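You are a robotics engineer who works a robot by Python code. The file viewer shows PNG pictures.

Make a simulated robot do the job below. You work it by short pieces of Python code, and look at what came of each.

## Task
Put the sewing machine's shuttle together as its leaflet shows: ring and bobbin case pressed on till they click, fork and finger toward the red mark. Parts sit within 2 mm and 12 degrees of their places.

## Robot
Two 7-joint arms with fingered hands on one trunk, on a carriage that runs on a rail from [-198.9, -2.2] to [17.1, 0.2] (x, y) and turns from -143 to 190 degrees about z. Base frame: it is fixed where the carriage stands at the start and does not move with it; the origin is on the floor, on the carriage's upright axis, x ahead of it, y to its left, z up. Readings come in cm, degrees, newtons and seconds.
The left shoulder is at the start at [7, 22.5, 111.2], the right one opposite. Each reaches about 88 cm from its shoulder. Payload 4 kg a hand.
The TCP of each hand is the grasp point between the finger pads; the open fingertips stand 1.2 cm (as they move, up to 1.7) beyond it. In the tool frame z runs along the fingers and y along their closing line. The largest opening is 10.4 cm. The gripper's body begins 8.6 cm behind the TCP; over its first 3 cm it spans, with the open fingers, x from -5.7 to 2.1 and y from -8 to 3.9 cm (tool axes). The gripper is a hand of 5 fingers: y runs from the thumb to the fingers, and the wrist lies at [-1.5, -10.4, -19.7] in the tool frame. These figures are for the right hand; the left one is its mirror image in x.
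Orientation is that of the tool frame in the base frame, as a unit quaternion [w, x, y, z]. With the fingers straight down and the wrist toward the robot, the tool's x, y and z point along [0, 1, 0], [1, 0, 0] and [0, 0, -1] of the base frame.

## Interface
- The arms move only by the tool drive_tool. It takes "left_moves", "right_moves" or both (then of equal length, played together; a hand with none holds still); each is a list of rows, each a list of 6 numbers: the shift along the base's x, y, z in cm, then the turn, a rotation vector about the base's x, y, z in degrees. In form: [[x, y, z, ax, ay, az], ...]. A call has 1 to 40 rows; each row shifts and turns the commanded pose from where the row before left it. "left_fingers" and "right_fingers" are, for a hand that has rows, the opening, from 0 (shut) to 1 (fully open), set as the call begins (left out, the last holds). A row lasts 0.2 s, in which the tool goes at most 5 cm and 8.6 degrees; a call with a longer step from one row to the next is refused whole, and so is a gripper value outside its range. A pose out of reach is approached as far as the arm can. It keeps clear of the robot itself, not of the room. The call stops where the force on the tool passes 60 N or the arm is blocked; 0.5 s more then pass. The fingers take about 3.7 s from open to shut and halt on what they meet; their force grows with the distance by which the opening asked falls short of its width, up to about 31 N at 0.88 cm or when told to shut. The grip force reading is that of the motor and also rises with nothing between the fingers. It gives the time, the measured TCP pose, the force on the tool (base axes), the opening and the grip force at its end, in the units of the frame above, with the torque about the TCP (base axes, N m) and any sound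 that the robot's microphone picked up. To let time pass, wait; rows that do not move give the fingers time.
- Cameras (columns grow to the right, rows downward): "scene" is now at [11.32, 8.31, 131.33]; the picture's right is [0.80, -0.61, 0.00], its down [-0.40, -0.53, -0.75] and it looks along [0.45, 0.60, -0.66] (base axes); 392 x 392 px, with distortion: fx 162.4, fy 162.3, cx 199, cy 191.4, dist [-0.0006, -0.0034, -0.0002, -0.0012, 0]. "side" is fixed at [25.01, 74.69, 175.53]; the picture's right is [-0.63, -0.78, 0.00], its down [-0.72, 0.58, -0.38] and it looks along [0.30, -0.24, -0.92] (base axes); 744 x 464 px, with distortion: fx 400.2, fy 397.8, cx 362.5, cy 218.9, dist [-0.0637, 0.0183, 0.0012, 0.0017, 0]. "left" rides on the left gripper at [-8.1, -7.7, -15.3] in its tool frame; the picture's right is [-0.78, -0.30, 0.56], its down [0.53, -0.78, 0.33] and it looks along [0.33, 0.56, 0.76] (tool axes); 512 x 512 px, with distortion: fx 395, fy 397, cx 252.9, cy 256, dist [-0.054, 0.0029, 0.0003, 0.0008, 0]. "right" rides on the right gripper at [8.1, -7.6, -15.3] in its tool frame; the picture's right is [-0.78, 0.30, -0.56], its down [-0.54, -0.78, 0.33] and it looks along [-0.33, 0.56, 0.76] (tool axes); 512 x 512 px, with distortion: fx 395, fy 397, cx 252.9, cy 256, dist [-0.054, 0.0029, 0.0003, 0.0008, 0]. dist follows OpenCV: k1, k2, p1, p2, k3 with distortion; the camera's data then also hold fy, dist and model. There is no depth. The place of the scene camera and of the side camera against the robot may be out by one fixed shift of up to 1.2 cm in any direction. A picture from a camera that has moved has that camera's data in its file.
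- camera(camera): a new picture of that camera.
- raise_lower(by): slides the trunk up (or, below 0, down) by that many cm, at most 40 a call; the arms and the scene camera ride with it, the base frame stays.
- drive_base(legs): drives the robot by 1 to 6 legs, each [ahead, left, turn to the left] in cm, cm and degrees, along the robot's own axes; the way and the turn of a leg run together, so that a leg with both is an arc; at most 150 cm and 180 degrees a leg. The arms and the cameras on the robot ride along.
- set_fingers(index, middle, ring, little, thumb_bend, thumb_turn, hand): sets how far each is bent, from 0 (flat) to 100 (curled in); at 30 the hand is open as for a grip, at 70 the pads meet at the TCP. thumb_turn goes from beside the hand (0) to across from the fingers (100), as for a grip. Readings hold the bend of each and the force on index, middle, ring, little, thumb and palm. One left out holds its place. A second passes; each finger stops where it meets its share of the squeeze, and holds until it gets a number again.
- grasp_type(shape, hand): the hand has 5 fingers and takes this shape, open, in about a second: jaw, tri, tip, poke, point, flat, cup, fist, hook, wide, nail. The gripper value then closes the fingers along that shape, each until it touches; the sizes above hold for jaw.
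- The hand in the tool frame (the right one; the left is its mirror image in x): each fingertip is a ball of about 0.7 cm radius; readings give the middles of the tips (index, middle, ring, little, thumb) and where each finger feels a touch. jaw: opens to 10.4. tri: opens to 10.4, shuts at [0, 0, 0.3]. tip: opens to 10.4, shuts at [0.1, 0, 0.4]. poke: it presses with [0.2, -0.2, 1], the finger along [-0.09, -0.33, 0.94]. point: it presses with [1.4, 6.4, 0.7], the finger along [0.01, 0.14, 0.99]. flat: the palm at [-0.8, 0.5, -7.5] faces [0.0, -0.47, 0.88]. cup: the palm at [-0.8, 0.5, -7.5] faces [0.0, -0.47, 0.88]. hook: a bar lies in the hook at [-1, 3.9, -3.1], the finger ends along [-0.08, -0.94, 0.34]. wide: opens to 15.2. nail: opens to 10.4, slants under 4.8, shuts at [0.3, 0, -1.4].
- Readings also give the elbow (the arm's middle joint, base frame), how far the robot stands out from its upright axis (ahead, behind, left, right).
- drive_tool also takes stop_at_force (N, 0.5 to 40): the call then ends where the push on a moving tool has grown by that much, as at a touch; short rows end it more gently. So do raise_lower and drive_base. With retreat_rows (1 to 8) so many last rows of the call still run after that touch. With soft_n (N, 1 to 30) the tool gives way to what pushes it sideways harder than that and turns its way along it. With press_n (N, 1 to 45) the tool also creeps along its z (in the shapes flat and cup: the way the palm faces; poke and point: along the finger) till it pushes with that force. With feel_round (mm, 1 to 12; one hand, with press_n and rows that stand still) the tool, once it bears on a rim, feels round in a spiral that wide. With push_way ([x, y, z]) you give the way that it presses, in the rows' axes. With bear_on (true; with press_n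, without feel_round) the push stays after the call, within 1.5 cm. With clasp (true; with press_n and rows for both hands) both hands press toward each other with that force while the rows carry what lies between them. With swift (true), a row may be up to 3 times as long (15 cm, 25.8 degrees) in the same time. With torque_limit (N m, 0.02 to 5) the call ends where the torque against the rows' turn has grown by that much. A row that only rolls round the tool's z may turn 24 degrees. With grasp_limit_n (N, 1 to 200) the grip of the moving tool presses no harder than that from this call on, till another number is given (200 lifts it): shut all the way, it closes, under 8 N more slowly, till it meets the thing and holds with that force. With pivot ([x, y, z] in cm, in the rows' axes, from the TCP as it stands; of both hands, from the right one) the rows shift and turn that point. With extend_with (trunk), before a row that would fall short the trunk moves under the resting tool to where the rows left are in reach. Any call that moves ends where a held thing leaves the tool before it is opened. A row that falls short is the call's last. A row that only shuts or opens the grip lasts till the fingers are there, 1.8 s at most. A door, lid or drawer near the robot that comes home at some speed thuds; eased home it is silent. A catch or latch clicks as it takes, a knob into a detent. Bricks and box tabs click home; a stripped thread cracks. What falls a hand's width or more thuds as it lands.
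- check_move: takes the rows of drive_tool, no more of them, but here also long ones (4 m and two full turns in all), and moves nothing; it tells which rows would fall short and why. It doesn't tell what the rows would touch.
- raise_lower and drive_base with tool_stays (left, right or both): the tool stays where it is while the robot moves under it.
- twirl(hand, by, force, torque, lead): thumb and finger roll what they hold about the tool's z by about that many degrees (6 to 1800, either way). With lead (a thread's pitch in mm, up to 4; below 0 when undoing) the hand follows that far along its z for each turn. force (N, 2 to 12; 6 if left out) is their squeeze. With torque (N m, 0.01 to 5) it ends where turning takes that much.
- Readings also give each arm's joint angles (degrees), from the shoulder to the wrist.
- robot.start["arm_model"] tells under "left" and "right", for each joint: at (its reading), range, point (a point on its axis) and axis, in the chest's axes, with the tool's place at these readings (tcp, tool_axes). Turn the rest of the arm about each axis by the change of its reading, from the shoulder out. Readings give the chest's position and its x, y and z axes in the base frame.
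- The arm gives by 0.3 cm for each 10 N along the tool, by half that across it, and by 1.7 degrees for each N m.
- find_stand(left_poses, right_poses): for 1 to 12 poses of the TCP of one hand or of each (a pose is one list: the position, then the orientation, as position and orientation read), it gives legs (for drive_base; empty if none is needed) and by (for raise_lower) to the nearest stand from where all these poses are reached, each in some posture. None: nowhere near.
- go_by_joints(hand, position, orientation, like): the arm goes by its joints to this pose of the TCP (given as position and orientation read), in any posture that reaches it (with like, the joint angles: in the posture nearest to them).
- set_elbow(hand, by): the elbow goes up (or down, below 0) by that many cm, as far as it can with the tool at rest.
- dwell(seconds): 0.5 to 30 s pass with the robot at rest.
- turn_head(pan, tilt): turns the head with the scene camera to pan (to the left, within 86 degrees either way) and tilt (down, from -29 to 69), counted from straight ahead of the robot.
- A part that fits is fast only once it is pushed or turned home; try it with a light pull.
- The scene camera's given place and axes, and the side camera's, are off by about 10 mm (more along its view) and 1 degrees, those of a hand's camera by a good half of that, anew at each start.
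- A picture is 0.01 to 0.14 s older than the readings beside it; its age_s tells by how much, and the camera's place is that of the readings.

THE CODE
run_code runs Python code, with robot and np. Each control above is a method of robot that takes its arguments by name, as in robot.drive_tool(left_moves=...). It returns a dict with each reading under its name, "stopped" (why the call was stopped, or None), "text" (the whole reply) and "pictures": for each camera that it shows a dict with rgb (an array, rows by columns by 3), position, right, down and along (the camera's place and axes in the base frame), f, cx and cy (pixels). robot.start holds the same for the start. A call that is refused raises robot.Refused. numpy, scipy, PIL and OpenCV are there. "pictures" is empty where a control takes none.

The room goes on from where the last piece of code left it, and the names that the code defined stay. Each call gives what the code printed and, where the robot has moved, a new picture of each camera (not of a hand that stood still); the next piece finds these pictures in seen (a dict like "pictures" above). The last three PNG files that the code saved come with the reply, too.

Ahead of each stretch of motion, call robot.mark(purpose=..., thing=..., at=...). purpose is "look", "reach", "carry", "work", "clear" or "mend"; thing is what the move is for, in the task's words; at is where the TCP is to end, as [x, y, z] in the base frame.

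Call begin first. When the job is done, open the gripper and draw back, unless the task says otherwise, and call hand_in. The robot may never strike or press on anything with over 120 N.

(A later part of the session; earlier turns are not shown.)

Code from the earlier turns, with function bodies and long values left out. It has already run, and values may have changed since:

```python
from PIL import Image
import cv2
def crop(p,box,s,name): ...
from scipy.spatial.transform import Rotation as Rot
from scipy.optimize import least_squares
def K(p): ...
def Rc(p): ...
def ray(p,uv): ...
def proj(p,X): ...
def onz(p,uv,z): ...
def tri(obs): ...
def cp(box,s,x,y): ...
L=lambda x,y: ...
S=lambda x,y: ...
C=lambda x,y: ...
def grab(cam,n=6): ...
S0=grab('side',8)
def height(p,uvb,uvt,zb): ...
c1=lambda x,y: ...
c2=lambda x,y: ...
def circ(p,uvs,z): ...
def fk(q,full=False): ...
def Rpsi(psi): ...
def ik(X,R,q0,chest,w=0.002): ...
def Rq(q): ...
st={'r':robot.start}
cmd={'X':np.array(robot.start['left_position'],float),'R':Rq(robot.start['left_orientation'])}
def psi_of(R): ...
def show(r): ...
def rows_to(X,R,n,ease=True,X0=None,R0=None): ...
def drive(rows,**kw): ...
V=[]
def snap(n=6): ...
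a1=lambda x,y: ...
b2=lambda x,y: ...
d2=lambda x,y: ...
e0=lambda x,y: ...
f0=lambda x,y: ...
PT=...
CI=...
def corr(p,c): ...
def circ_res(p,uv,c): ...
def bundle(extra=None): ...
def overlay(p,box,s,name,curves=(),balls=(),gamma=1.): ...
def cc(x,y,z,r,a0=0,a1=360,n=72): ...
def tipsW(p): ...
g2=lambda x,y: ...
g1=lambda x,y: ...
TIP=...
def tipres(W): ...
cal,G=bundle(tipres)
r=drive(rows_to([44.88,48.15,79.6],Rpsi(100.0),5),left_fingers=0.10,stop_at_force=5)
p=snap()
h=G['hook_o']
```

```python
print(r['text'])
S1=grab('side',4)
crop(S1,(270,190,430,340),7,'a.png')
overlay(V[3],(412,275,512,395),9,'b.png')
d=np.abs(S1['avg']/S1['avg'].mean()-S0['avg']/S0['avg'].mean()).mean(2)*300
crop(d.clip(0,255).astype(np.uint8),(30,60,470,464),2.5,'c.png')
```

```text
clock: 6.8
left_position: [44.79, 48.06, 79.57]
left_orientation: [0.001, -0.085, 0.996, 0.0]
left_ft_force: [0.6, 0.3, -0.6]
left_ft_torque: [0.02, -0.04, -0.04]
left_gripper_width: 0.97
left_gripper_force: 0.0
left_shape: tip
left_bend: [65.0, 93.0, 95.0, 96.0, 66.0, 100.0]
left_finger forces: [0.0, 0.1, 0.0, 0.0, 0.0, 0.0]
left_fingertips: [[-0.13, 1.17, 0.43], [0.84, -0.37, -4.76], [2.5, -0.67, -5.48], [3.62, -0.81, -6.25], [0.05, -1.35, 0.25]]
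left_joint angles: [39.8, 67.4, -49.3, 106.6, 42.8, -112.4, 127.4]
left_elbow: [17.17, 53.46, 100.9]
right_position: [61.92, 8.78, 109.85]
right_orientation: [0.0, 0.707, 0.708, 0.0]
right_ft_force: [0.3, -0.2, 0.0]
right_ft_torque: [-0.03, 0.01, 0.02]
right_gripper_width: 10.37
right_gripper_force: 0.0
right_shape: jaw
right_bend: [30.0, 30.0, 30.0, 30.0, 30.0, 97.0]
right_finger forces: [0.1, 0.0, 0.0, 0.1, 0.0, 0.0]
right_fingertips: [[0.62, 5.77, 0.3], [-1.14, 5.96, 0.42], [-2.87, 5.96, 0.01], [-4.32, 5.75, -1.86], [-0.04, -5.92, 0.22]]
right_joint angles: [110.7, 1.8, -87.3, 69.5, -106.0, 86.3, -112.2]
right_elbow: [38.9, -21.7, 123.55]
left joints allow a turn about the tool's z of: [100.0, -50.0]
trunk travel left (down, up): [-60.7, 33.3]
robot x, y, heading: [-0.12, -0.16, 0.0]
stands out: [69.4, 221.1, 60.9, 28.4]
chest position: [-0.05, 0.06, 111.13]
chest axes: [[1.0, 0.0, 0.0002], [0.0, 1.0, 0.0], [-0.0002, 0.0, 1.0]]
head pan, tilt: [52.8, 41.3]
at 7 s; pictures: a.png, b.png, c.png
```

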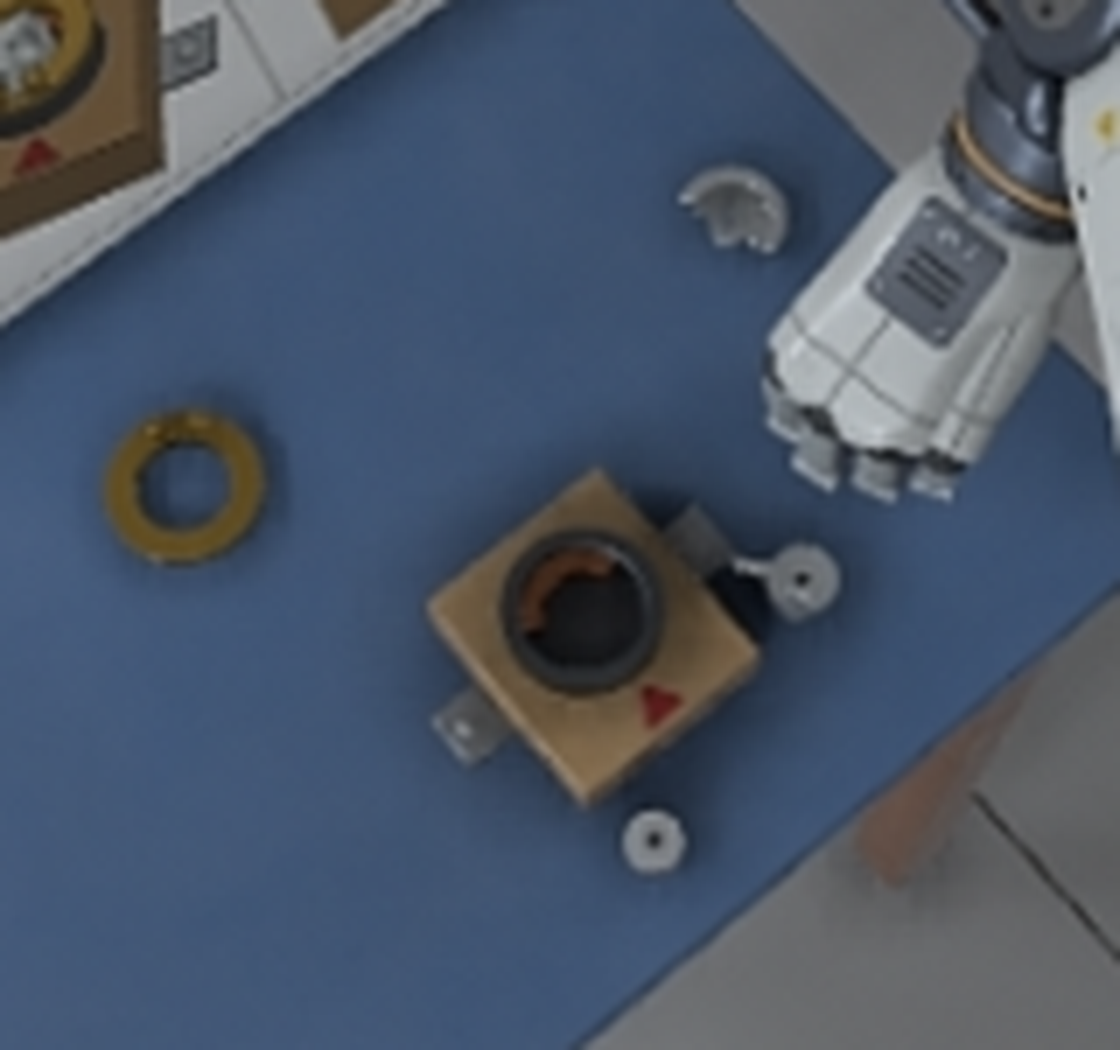

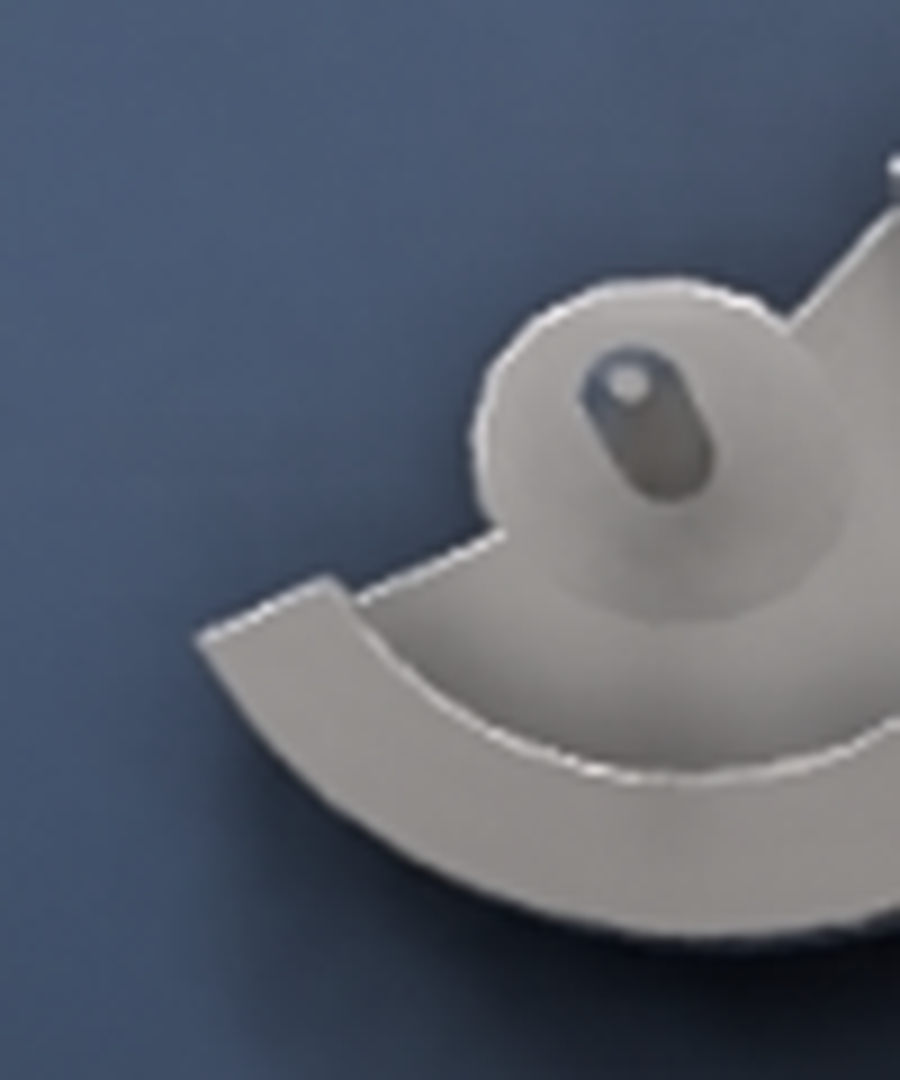

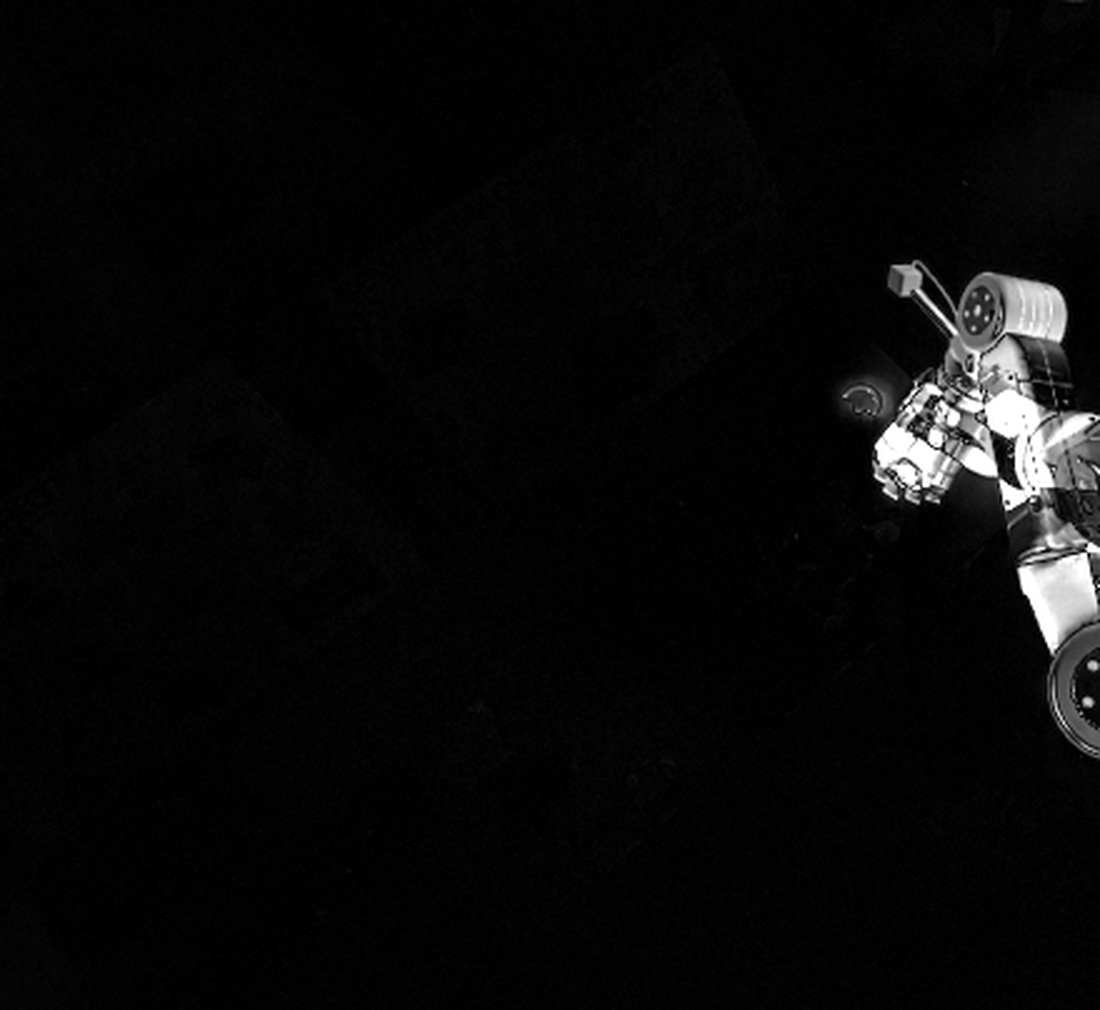

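```python
w=corr(V[3],cal);u=lambda x,y:cp((412,275),9,x,y)
print(circ(w,[u(*a) for a in [(195,640),(275,750),(400,848),(550,912),(720,937),(880,920)]],77.22))
print(circ(w,[u(*a) for a in [(330,575),(420,675),(540,750),(680,775),(800,758),(890,720),(890,160)]],77.22))
pt=onz(w,u(628,383),78.1);pb=onz(w,u(672,458),76.45);print(pt,pb)
B=onz(w,u(195,640),77.2);A=onz(w,u(890,160),77.2)
for Q in (A,B): print(np.degrees(np.arctan2(*(Q-pt)[1::-1])))
print('post dia',np.linalg.norm(onz(w,u(605,455),77.2)-onz(w,u(695,400),77.2)),'top dia',np.linalg.norm(onz(w,u(609,385),78.1)-onz(w,u(648,381),78.1)))
for psi in (107,100):
    X=np.array([pt[0],pt[1],78.3]);R=Rpsi(psi)
    print(X+R@np.array([-8.1,-7.7,-15.3]),ik(X,R,np.array(st['r']['left_joint angles']),np.array([0,0,111.1])))
print(onz(corr(V[0],cal),(320,129),76.4),onz(corr(V[1],cal),(210,74),76.2),onz(corr(V[1],cal),(500,64),76.2))
```

```text
(array([53.701, 46.006,  2.13 ]), np.float64(0.004201893599217854))
(array([53.661, 45.987,  1.452]), np.float64(0.013606587229304523))
[53.626 45.961 78.1  ] [53.674 45.991 76.45 ]
29.912941839681675
-172.81841183205157
post dia 0.4232161444125993 top dia 0.14262591639124425
[63.624 40.966 93.6  ] (array([  58.894,   53.266,  -65.916,   84.244,   44.719, -112.   ,  129.981]), np.float64(0.0014175758949404565))
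[62.94  39.785 93.6  ] (array([  51.815,   53.114,  -56.401,   87.588,   37.303, -112.   ,  121.504]), np.float64(0.000677727903198649))
[68.696 40.635 76.4  ] [68.241 83.52  76.2  ] [68.634 47.345 76.2  ]
at 7 s; pictures: none, as the robot has not moved
```

```python
def path(wps,ns):
    # smooth path through way points (X,psi); returns rows
    from scipy.interpolate import PchipInterpolator
    R0=cmd['R'];p0=psi_of(R0)
    A=np.array([np.r_[cmd['X'],p0]]+[np.r_[w[0],w[1]] for w in wps]);T=np.r_[0,np.cumsum(ns)]
    Q=PchipInterpolator(np.r_[-1,T,T[-1]+1],np.r_[A[:1],A,A[-1:]])(np.arange(T[-1]+1))
    E=Rot.from_matrix(R0@Rpsi(p0).T).as_rotvec();N=len(Q)-1
    Rs=[Rot.from_rotvec(E*(1-i/N)).as_matrix()@Rpsi(q[3]) for i,q in enumerate(Q)]
    rows=[list(map(float,np.r_[Q[i+1,:3]-Q[i,:3],np.degrees(Rot.from_matrix(Rs[i+1]@Rs[i].T).as_rotvec())])) for i in range(N)]
    a=np.array(rows);print('max step',np.linalg.norm(a[:,:3],axis=1).max(),np.linalg.norm(a[:,3:],axis=1).max())
    return rows
H=np.array([53.67,45.99,0])
T=H-Rpsi(103)@np.array([-.04,-.04,0])
robot.mark(purpose='mend',thing='shuttle hook',at=[T[0],T[1],78.2])
r=drive(path([([50,46.9,80.6],102),([T[0],T[1],79.6],103)],[4,4]))
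p=snap()
overlay(p,(200,270,340,400),8,'a.png',[cc(H[0],H[1],77.22,2.1),cc(H[0],H[1],77.22,1.45),cc(H[0],H[1],78.1,.07,n=8),cc(H[0],H[1],77.85,.2,n=12),cc(H[0],H[1],76.45,.2,n=12)],tipsW(p),.7)
print(p['R'].T@(p['position']-p['X']))
```

```text
max step 1.7770296124301848 0.6666666666666488
t 8.8 stop None pos [53.53, 46.01, 79.49] psi 103.0 z [-0.006 -0.003 -1.   ] F [-0.1, -0.3, 0.7] T [-0.02, 0.0, 0.03] w 0.97 gf 0.0
    left_shape: tip
    left_bend: [65.0, 93.0, 95.0, 96.0, 66.0, 100.0]
    left_finger forces: [0.0, 0.0, 0.0, 0.0, 0.0, 0.1]
    left_fingertips: [[-0.13, 1.17, 0.43], [0.84, -0.37, -4.76], [2.5, -0.67, -5.48], [3.62, -0.81, -6.25], [0.05, -1.35, 0.25]]
    left_joint angles: [53.6, 52.8, -56.5, 86.9, 38.7, -114.7, 123.2]
    left_elbow: [25.42, 48.55, 99.01]
    left joints allow a turn about the tool's z of: [270.0, -50.0]
    chest position: [-0.01, 0.06, 111.06]
view 4
[ -8.206  -7.822 -15.271]
at 9 s; pictures: scene, left, side, a.png
```

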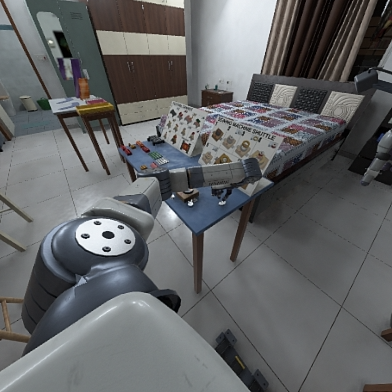

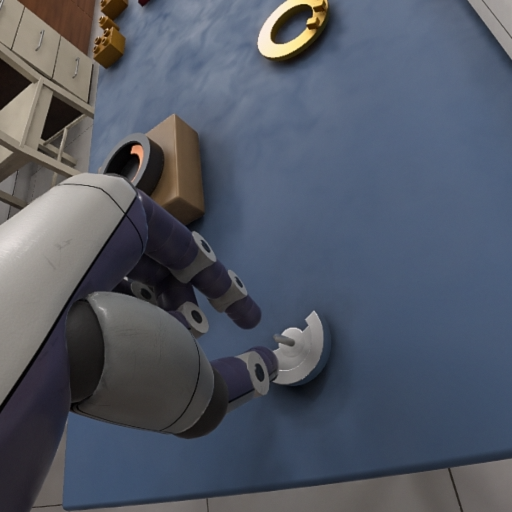

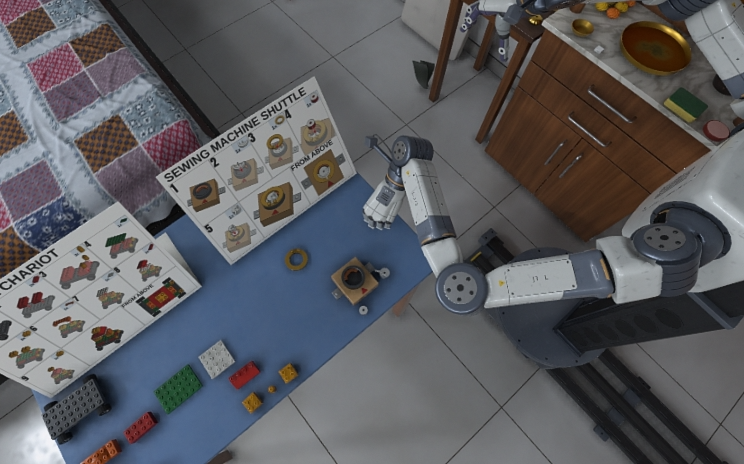

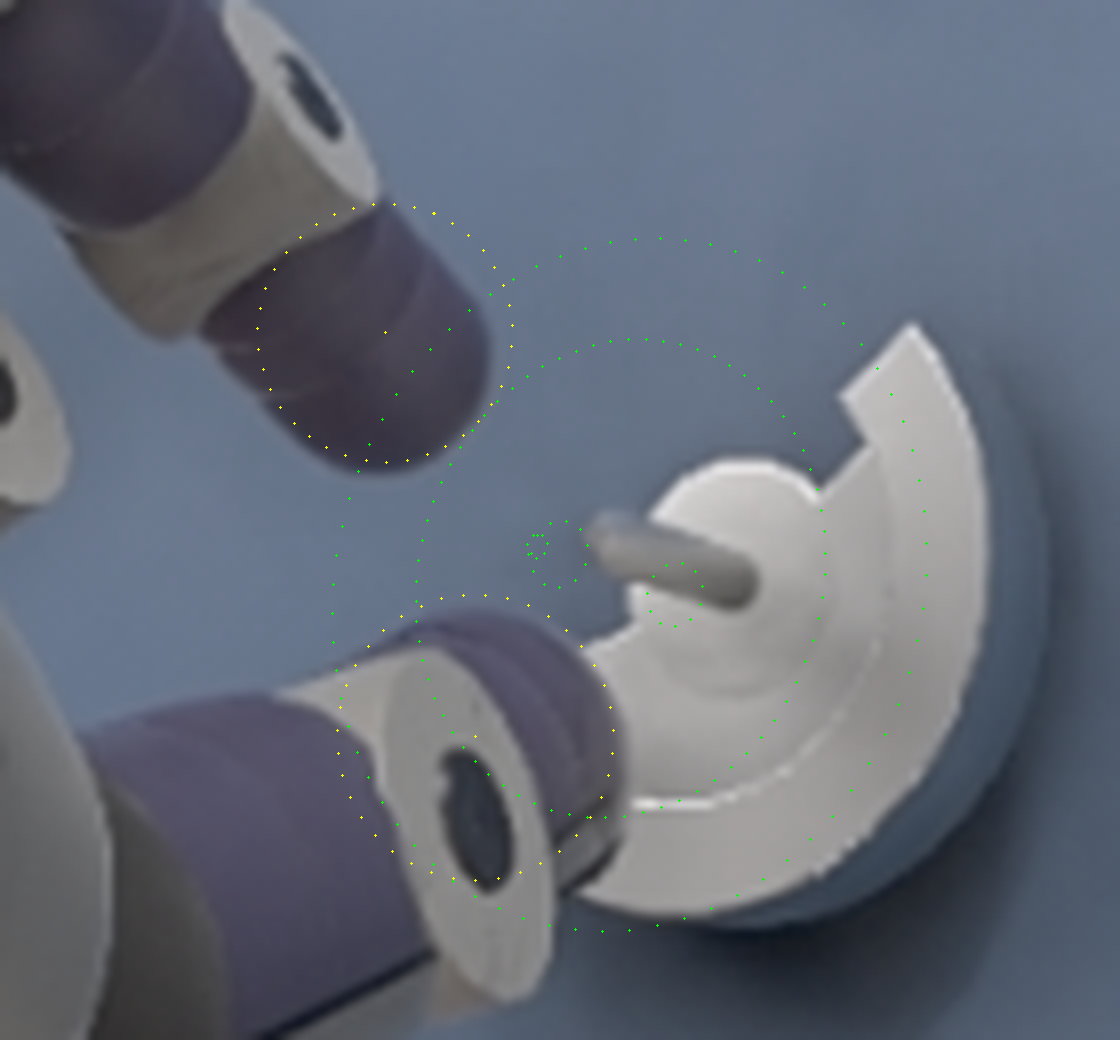

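```python
pts=[np.array([G[k]]) for k in ('tri_r','tri_l','tabA','tabB','screw','blkFR','blkFL','finger','drvA','drvB')]
overlay(V[3],(140,60,330,265),6,'a.png',[cc(*G['race_o'])]+pts)
overlay(V[4],(90,100,230,240),7,'b.png',[cc(*G['race_o'])]+pts)
overlay(V[4],(245,0,345,75),10,'c.png')
M=np.mean([p['R'].T@Rc(p) for p in V],0);u_,s_,v_=np.linalg.svd(M);M=u_@v_
off=np.mean([Rc(p).T@(p['X']-p['position']) for p in V],0)
for p in V:
    Rt=Rc(p)@M.T
    print(p['X'],p['position']+Rc(p)@off,p['R'][:,2],Rt[:,2],round(psi_of(p['R']),2),round(psi_of(Rt),2))
print(cmd)
print(r['pictures'].keys(), seen['left']['position'],V[4]['position'],seen['left']['along'],V[4]['along'])
```

```text
[37.64 47.49 99.36] [37.752 47.531 99.331] [ 0.001  0.001 -1.   ] [-0.001 -0.001 -1.   ] -0.0 -0.12
[41.53 47.99 90.96] [41.55  47.955 90.988] [ 0.001 -0.003 -1.   ] [ 0.002 -0.001 -1.   ] 51.83 51.85
[45.12 48.4  82.16] [45.088 48.454 82.13 ] [ 0.006  0.001 -1.   ] [ 0.002  0.002 -1.   ] 100.44 100.45
[44.79 48.06 79.57] [44.764 47.994 79.618] [ 0.002  0.    -1.   ] [ 0.002 -0.    -1.   ] 99.76 99.85
[53.53 46.01 79.49] [53.611 45.931 79.471] [-0.006 -0.003 -1.   ] [-0.004 -0.002 -1.   ] 102.97 102.96
{'X': array([53.622, 46.02 , 79.6  ]), 'R': array([[-0.974, -0.225, -0.   ],
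       [-0.225,  0.974, -0.   ],
       [-0.   ,  0.   , -1.   ]])}
dict_keys([]) [63.37 40.27 94.72] [63.37 40.27 94.72] [-0.453  0.466 -0.76 ] [-0.453  0.466 -0.76 ]
at 9 s; pictures: a.png, b.png, c.png
```

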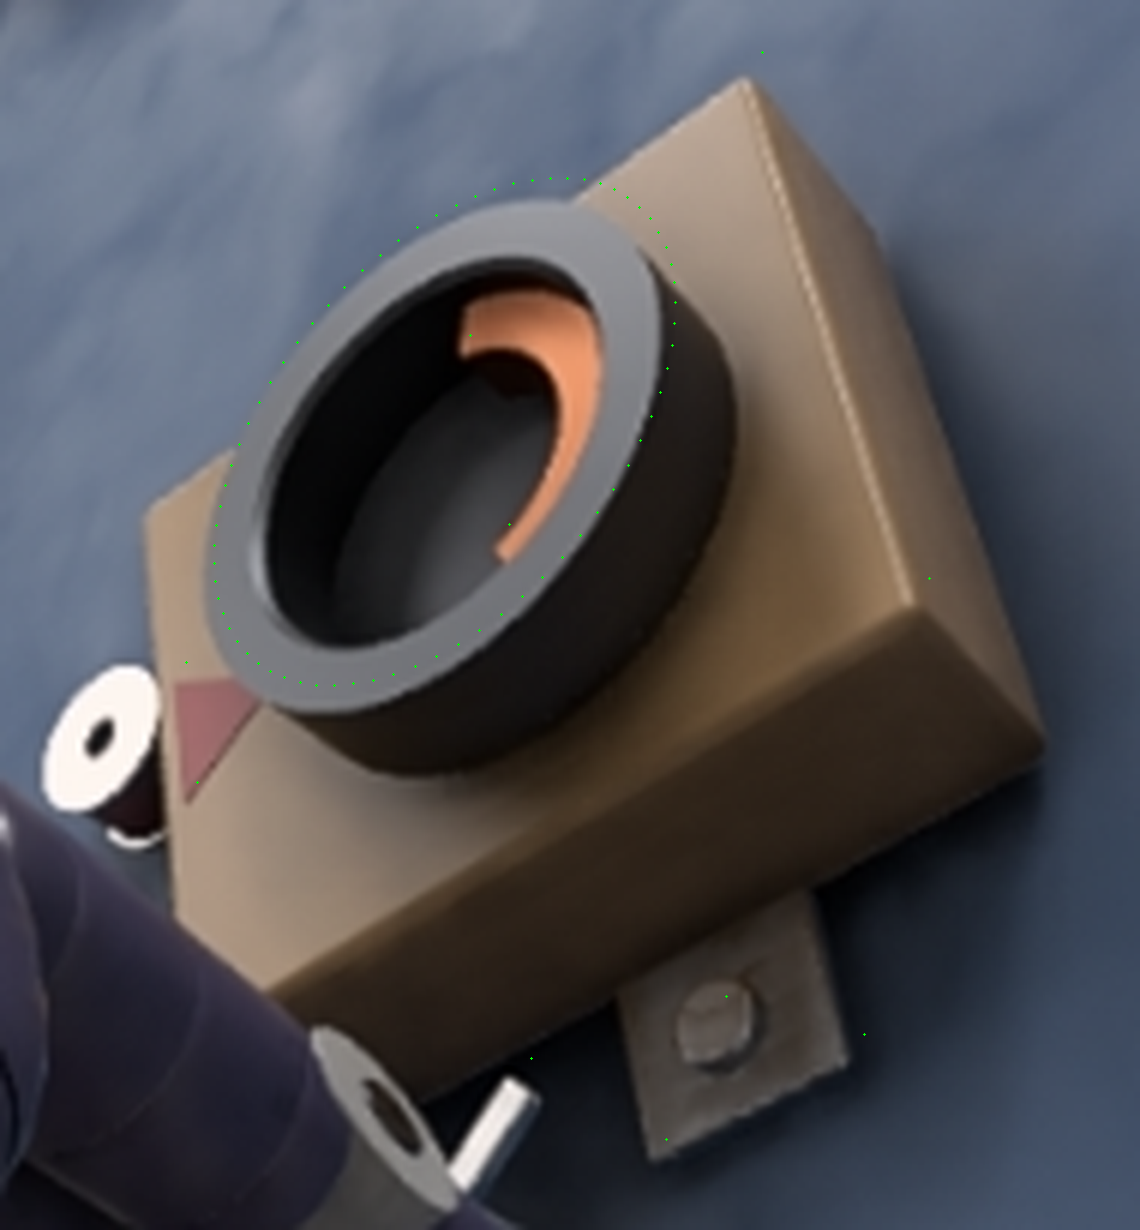

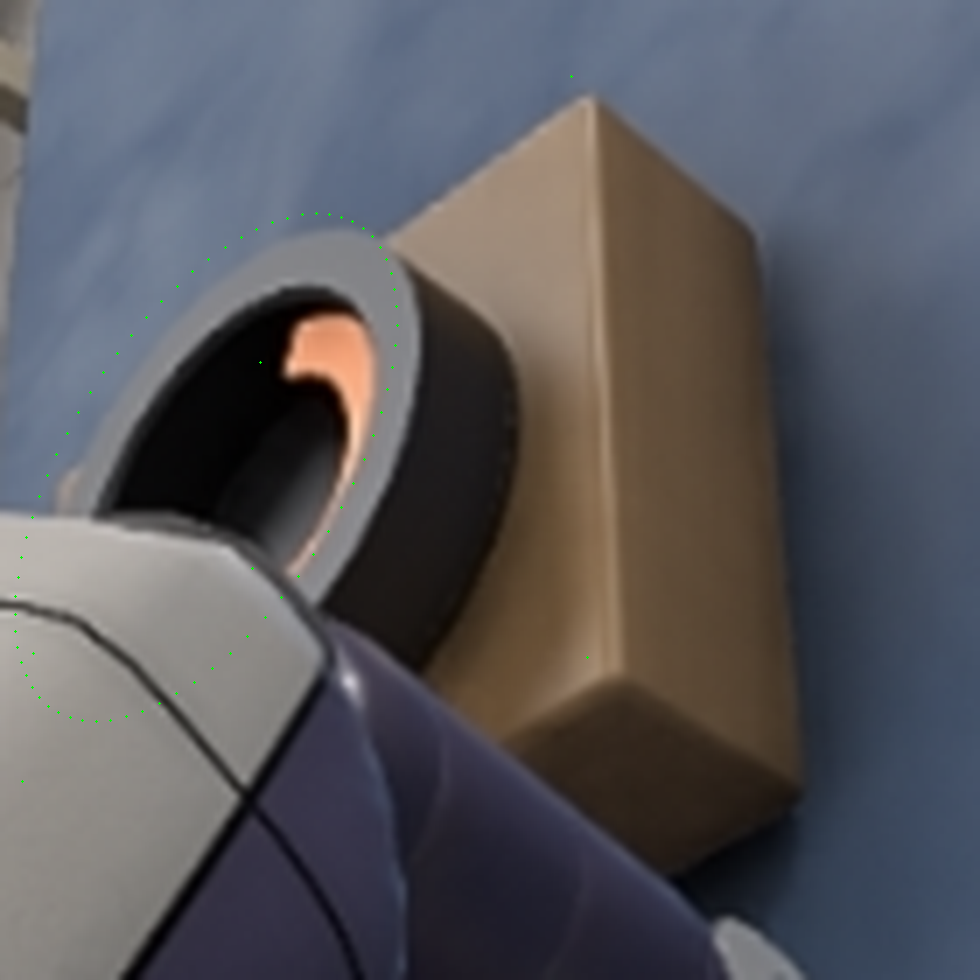

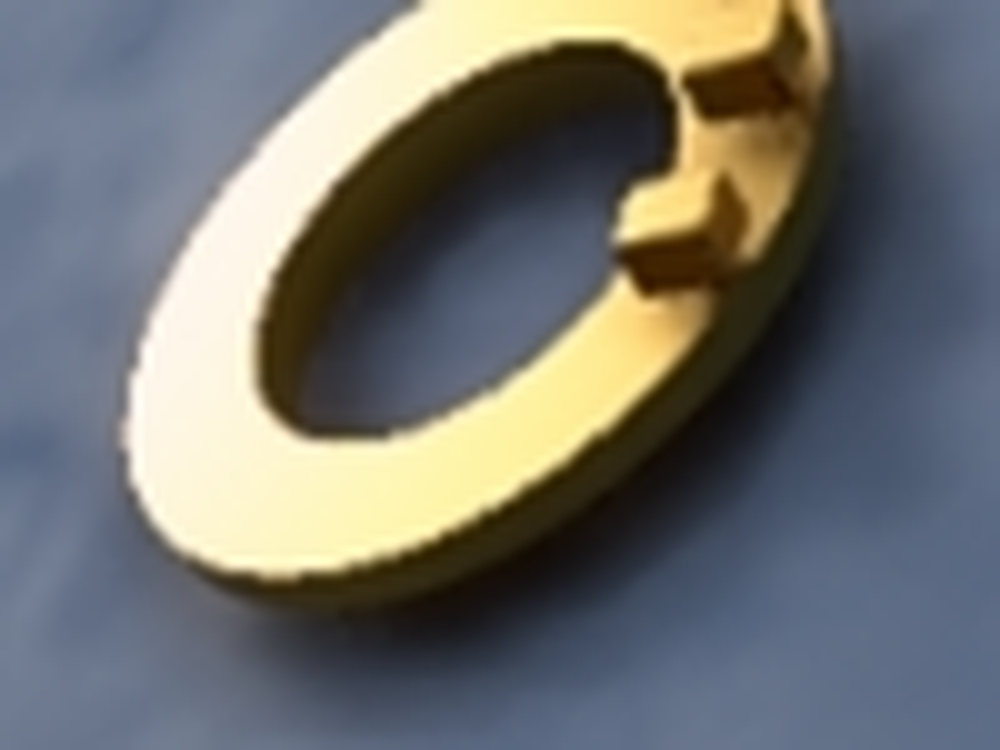

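```python
h3=lambda x,y:(3,cp((140,60),6,x,y)); h4=lambda x,y:(4,cp((90,100),7,x,y)); k3=lambda x,y:(3,cp((412,275),9,x,y)); k4=lambda x,y:(4,cp((200,270),8,x,y)); m4=lambda x,y:(4,cp((245,0),10,x,y))
for k,o in {'tri_r':[h3(187,806)],'tri_l':[h3(174,683)],'tabA':[h3(851,1062)],'tabB':[h3(652,1165)],'screw':[h3(712,1023)],'blkFR':[h3(915,604),h4(620,674)],'blkFL':[h3(747,75),h4(593,92)],'finger':[h3(519,1083)],'drvA':[h3(494,550)],'drvB':[h3(459,357),h4(284,378)]}.items(): PT[k]+=o
CI['race_o'][1].extend([h3(*a) for a in [(540,198),(630,235),(661,320),(610,490),(470,650),(320,714),(206,570),(350,283)]]+[h4(*a) for a in [(345,230),(402,260),(420,330),(372,520),(200,315)]])
PT['post2']=[k3(628,383),k4(596,535)]
PT['hookAi2']=[k3(890,160),k4(838,398)]
PT['hookNotch2']=[k3(790,325),k4(821,493)]
CI['hook2']=([53.8,46,77.2,2.1],[k3(*a) for a in [(195,640),(275,750),(400,848),(550,912),(720,937),(880,920)]]+[k4(*a) for a in [(913,320),(970,420),(989,545),(955,705),(860,845),(690,914),(590,897)]])
CI['ring_o']=([58.2,68,77,2.9],[e0(*a) for a in [(262,90),(280,165),(245,280),(160,355),(54,240),(85,135)]]+[m4(*a) for a in [(350,35),(220,180),(125,420),(170,535),(290,580),(480,515),(660,380),(828,70)]])
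NOMR=M.copy();NOMt=-M@off   # camera in the tool frame, nominal
print(NOMt)
def toolprior(p):
    Rt=Rc(p)@NOMR.T;Xt=p['position']-Rt@NOMt
    return (Xt+p['X'])/2,Rot.from_matrix([Rt,p['R']]).mean().as_matrix()
def toolpose(p,e=None):
    X,R=toolprior(p);e=p.get('e',np.zeros(6)) if e is None else e
    return X+e[:3],Rot.from_rotvec(np.radians(e[3:])).as_matrix()@R
def corr(p,c,e=None):
    X,R=toolpose(p,e);q={k:p[k] for k in ('f','fy','cx','cy','dist')}
    q['position']=X+R@(NOMt+c[:3]);q['right'],q['down'],q['along']=(R@Rot.from_rotvec(np.radians(c[3:])).as_matrix()@NOMR).T;q['X']=X;q['R']=R
    return q
def und(us): return cv2.undistortPoints(np.array([us],float),K(V[0]),np.array(V[0]['dist'],float)).reshape(-1,2)
def bundle(verbose=True,extra=None):
    kp=list(PT);kc=list(CI);nv=len(V);pri=[toolprior(p) for p in V]
    pi=np.array([i for k in kp for i,u in PT[k]]);pj=np.array([j for j,k in enumerate(kp) for _ in PT[k]]);pu=und([u for k in kp for i,u in PT[k]])
    ci=np.array([i for k in kc for i,u in CI[k][1]]);cj=np.array([j for j,k in enumerate(kc) for _ in CI[k][1]]);cu=und([u for k in kc for i,u in CI[k][1]])
    tb=np.array([V[i]['tips'][k] for i,k,us in TIP for u in us]);tr=np.array([.66 if k==0 else .72 for i,k,us in TIP for u in us]);tu=und([u for i,k,us in TIP for u in us]);tu=np.c_[tu,np.ones(len(tu))];tu/=np.linalg.norm(tu,axis=1)[:,None]
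    W=[corr(p,np.array([0,0,.8,0,0,0])) for p in V]
    x0=np.r_[np.zeros(6+6*nv),np.concatenate([G[k] if k in G else tri([(W[i],u) for i,u in PT[k]])[0] for k in kp]),np.concatenate([CI[k][0] for k in kc])]
    o1=6+6*nv;o2=o1+3*len(kp)
    PX=np.array([a for a,b in pri]);PR=np.array([b for a,b in pri])
    def f(x):
        E=x[6:o1].reshape(-1,6);Pp=x[o1:o2].reshape(-1,3);Cc=x[o2:].reshape(-1,4)
        Rt=Rot.from_rotvec(np.radians(E[:,3:])).as_matrix()@PR;ct=NOMt+x[:3];cR=Rot.from_rotvec(np.radians(x[3:6])).as_matrix()@NOMR
        O=PX+E[:,:3]+Rt@ct;RC=Rt@cR
        def pr(i,X): Y=np.einsum('nij,ni->nj',RC[i],X-O[i]);return Y[:,:2]/Y[:,2:]
        r=[x[:3]/.6,x[3:6]/.6,E[:,:3].ravel()/.07,E[:,3:].ravel()/.15,(pr(pi,Pp[pj])-pu).ravel()*395/.35]
        d=np.einsum('nij,nj->ni',RC[ci],np.c_[cu,np.ones(len(cu))]);c=Cc[cj];X=O[ci]+d*((c[:,2]-O[ci,2])/d[:,2])[:,None]
        a=np.arctan2(X[:,1]-c[:,1],X[:,0]-c[:,0]);U=[pr(ci,np.c_[c[:,0]+c[:,3]*np.cos(b),c[:,1]+c[:,3]*np.sin(b),c[:,2]]) for b in (a,a+.01)]
        t=U[1]-U[0];t/=np.linalg.norm(t,axis=1)[:,None];e=cu-U[0];r.append((t[:,0]*e[:,1]-t[:,1]*e[:,0])*395/.35)
        r.append((np.linalg.norm(np.cross(tb-ct,tu@cR.T),axis=1)-tr)/.2)
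        g={k:Pp[j] for j,k in enumerate(kp)};g.update({k:Cc[j] for j,k in enumerate(kc)})
        r.append([(g['hook2'][2]-g['hook_o'][2])/.01,(g['hook2'][3]-g['hook_o'][3])/.005,(g['post2'][2]-g['posttop'][2])/.03,(g['blkFR'][2]-g['blkFL'][2])/.02,(g['blkFR'][2]-g['tri_r'][2])/.04])
        if extra: r.append(extra(g))
        f.g=g
        return np.concatenate(r)
    s=least_squares(f,x0,loss='soft_l1',f_scale=2.);f(s.x)
    sd=np.sqrt(np.diag(np.linalg.inv(s.jac.T@s.jac)))
    print('rms',np.sqrt(np.mean(s.fun**2)),'cal',s.x[:6],sd[:6])
    for i,p in enumerate(V):
        p['e']=s.x[6+6*i:12+6*i].copy()
        if verbose: print(i,p['e'],toolpose(p)[0])
    if verbose:
        for k,v in f.g.items(): print(k,v)
    return s.x[:6].copy(),{k:v.copy() for k,v in f.g.items()}
TIP+= [(4,0,[k4(*a)[1] for a in [(490,360),(470,425),(420,465),(375,475),(320,455)]]),(4,4,[k4(*a)[1] for a in [(480,608),(560,640),(610,700),(628,780)]])]
cal,G=bundle()
def tipsW(p):
    X,R=toolpose(p);return [(X+R@p['tips'][i],.7) for i in (0,4)]
X,R=toolpose(V[4]);print('post in tool',R.T@(G['post2']-X),R.T@(G['hook2'][:3]-X))
overlay(V[4],(200,270,340,400),8,'a.png',[cc(*G['hook2'])],tipsW(V[4]),.7)
```

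```text
[ -8.176  -7.727 -15.272]
rms 0.6761822474443512 cal [ 0.146  0.402  0.519 -0.18   0.126  0.487] [0.11  0.11  0.166 0.162 0.142 0.366]
0 [-0.012 -0.06  -0.001 -0.146  0.013 -0.065] [37.684 47.45  99.344]
1 [ 0.013  0.028  0.012 -0.044  0.053 -0.01 ] [41.553 48.001 90.986]
2 [-0.055 -0.029 -0.028  0.068  0.017  0.044] [45.049 48.398 82.117]
3 [ 0.09   0.105 -0.07   0.067 -0.01   0.014] [44.867 48.132 79.524]
4 [-0.026 -0.029  0.098 -0.056  0.148  0.014] [53.545 45.942 79.578]
tri_tip [41.868 60.435 79.034]
tri_r [40.345 59.538 79.01 ]
tri_l [40.331 61.309 79.064]
tabA [46.216 54.326 76.439]
tabB [43.847 54.278 76.443]
screw [45.029 55.223 76.819]
blkFR [48.952 56.648 78.966]
blkFL [48.84  64.479 78.959]
hookA [46.869 48.86  77.086]
hookAi [46.258 48.626 77.043]
hookB [42.771 48.177 77.051]
casehole [41.37  53.308 77.678]
finger [43.353 54.863 77.89 ]
posttop [44.897 48.125 78.019]
drvA [45.401 59.064 80.029]
drvB [45.328 61.909 80.004]
post2 [53.948 46.096 78.03 ]
hookAi2 [55.255 46.824 77.093]
hookNotch2 [54.651 46.505 76.309]
race_o [44.95  60.484 80.419  2.909]
hook_o [44.877 48.111 77.134  2.124]
hook2 [53.986 46.1   77.133  2.124]
ring_o [58.611 68.411 76.933  2.986]
post in tool [-0.44   0.062  1.545] [-0.485  0.06   2.442]
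at 9 s; pictures: a.png
```

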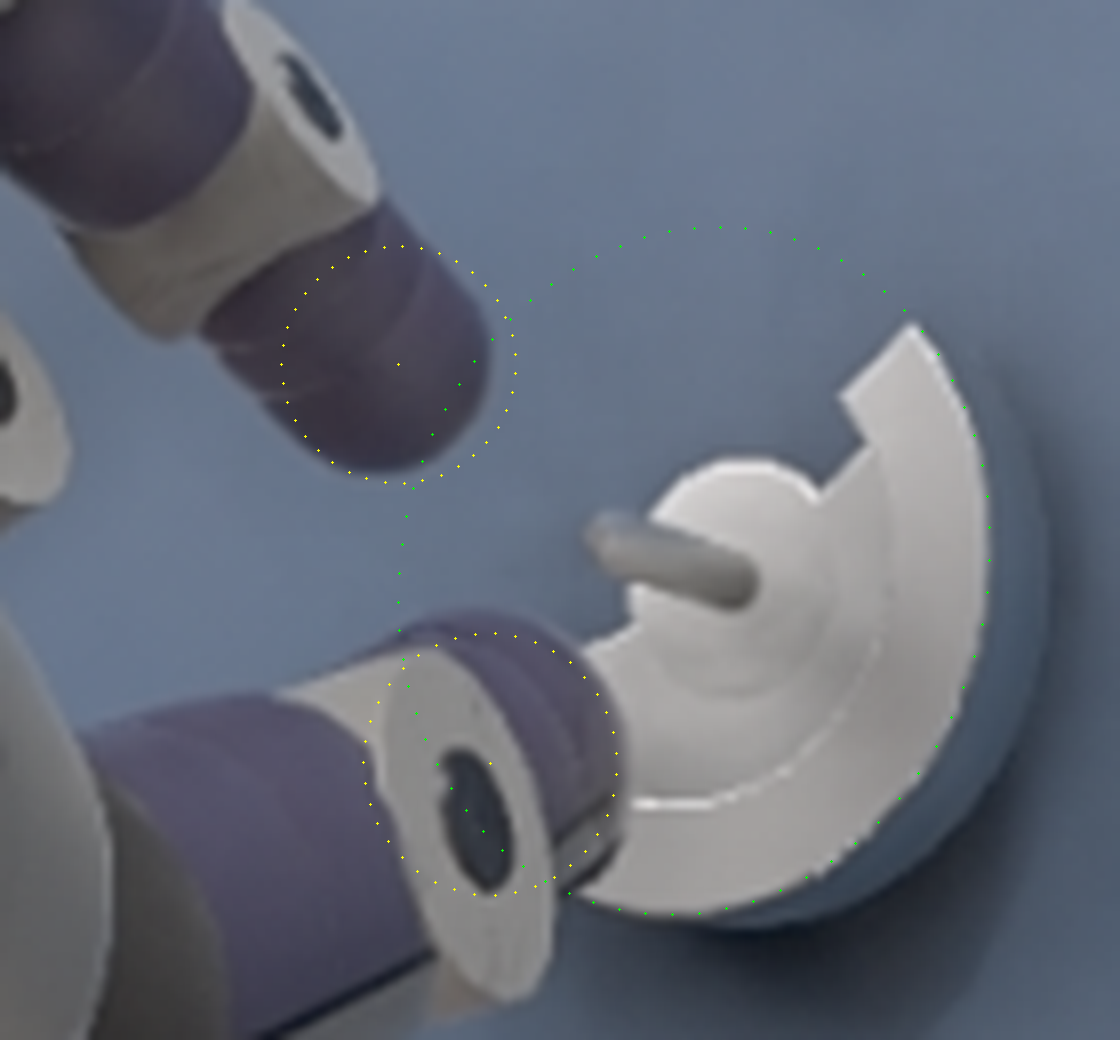

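```python
robot.mark(purpose='reach',thing='shuttle hook',at=[53.9,46.1,78.1])
r=drive([[.17,.08,-.15,0,0,0],[.16,.08,-.3,0,0,0],[0,0,-.35,0,0,0],[0,0,-.25,0,0,0]],stop_at_force=3)
p=snap()
overlay(p,(200,270,340,400),8,'a.png',[cc(*G['hook2']),[G['post2']]],tipsW(p),.7)
print(toolpose(p))
```

```text
t 10.1 stop None pos [53.87, 46.16, 78.52] psi 103.0 z [-0.004 -0.002 -1.   ] F [0.6, -0.5, 0.7] T [-0.01, 0.02, 0.01] w 0.97 gf 0.1
    left_shape: tip
    left_bend: [65.0, 93.0, 95.0, 96.0, 66.0, 100.0]
    left_finger forces: [0.1, 0.0, 0.0, 0.1, 0.0, 0.1]
    left_fingertips: [[-0.13, 1.17, 0.43], [0.84, -0.37, -4.76], [2.5, -0.67, -5.48], [3.62, -0.81, -6.25], [0.05, -1.35, 0.25]]
    left_joint angles: [53.0, 52.0, -56.8, 85.2, 38.0, -113.1, 123.0]
    left_elbow: [25.17, 48.25, 98.76]
    left joints allow a turn about the tool's z of: [270.0, -60.0]
    chest position: [-0.03, 0.06, 111.06]
view 5
(array([53.908, 46.078, 78.51 ]), array([[-0.974, -0.225, -0.004],
       [-0.225,  0.974, -0.002],
       [ 0.004, -0.001, -1.   ]]))
at 10 s; pictures: scene, left, side, a.png
```

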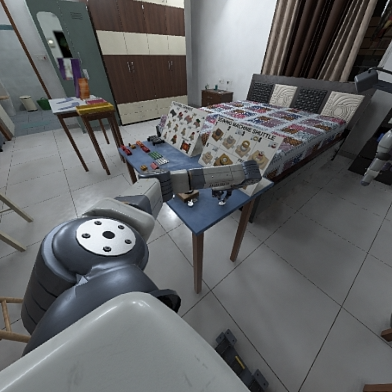

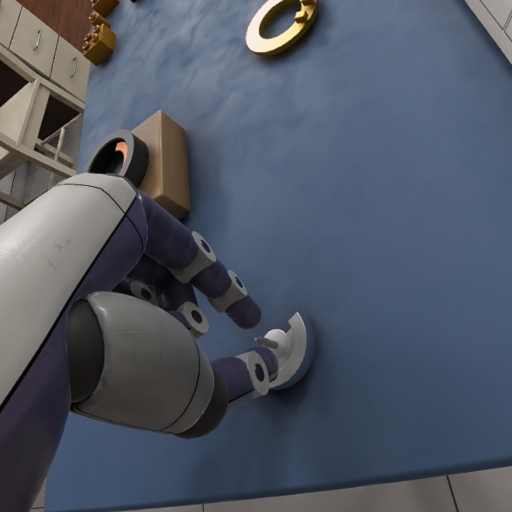

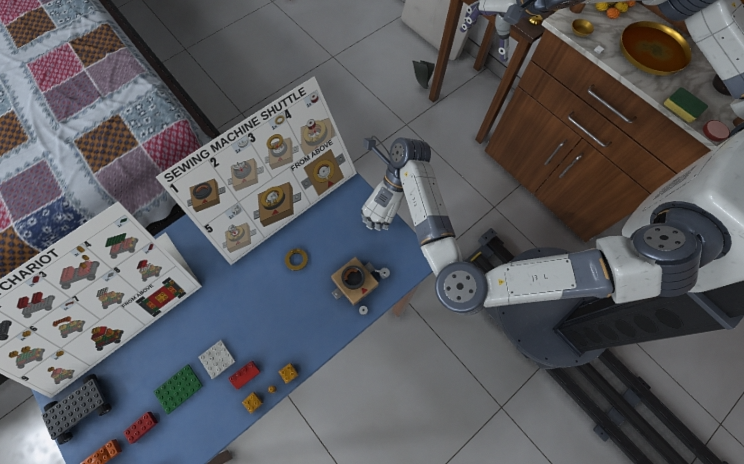

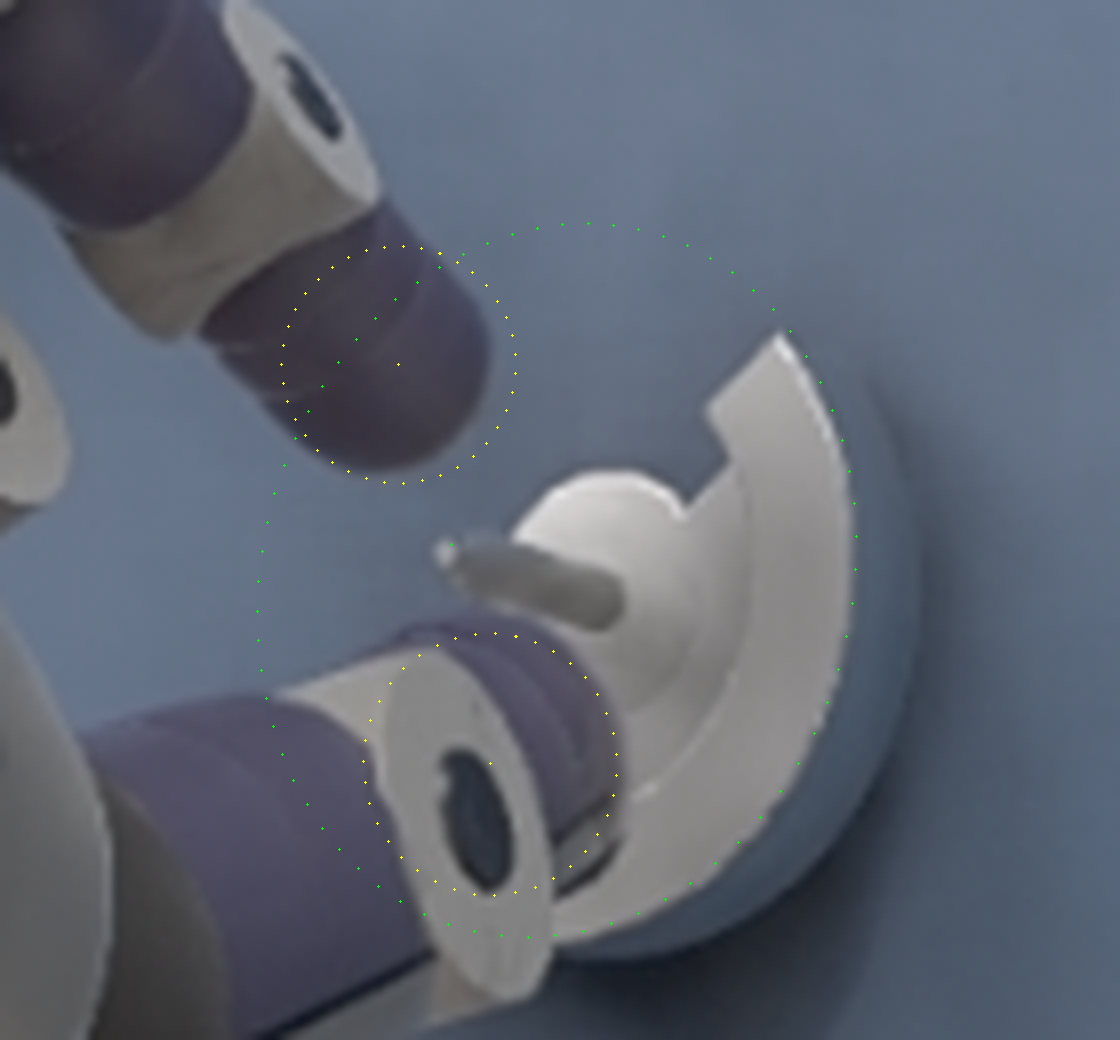

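```python
r=drive([[0,0,-.02,0,0,0]]*2+[[0,0,-.07,0,0,0]]*9,left_fingers=0.045,stop_at_force=2.5,grasp_limit_n=8)
p=snap()
overlay(p,(200,270,340,400),8,'a.png',[cc(*G['hook2']),[G['post2']]],tipsW(p),.7)
print(toolpose(p))
```

```text
t 12.2 stop stopped in row 6 (left hand): the force on the tool changed by as much as was asked; the commanded pose now lies on the row's line, as far along as the tool got pos [53.89, 46.17, 78.56] psi 103.1 z [-0.002 -0.    -1.   ] F [0.7, -0.7, 1.0] T [-0.02, 0.01, 0.0] w 0.55 gf 5.3
    left_shape: tip
    left_bend: [71.0, 98.0, 99.0, 100.0, 68.0, 100.0]
    left_finger forces: [1.2, 0.0, 0.0, 0.1, 1.0, 0.1]
    left_fingertips: [[-0.11, 0.42, 0.13], [0.93, -0.27, -5.43], [2.58, -0.68, -6.07], [3.6, -0.72, -6.71], [-0.08, -0.49, 0.13]]
    left_touch: [[-0.04, 0.07, 0.69], -, -, -, [0.05, -0.09, 0.69]]
    left_joint angles: [53.0, 52.0, -56.7, 85.2, 37.9, -113.2, 123.0]
    left_elbow: [25.17, 48.25, 98.76]
    left joints allow a turn about the tool's z of: [270.0, -60.0]
    chest position: [-0.04, 0.05, 111.06]
    stopped in row 6 (left hand): the force on the tool changed by as much as was asked; the commanded pose now lies on the row's line, as far along as the tool got
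view 6
(array([53.927, 46.088, 78.547]), array([[-0.974, -0.226, -0.002],
       [-0.226,  0.974, -0.001],
       [ 0.002, -0.   , -1.   ]]))
at 12 s; pictures: scene, left, side, a.png
```

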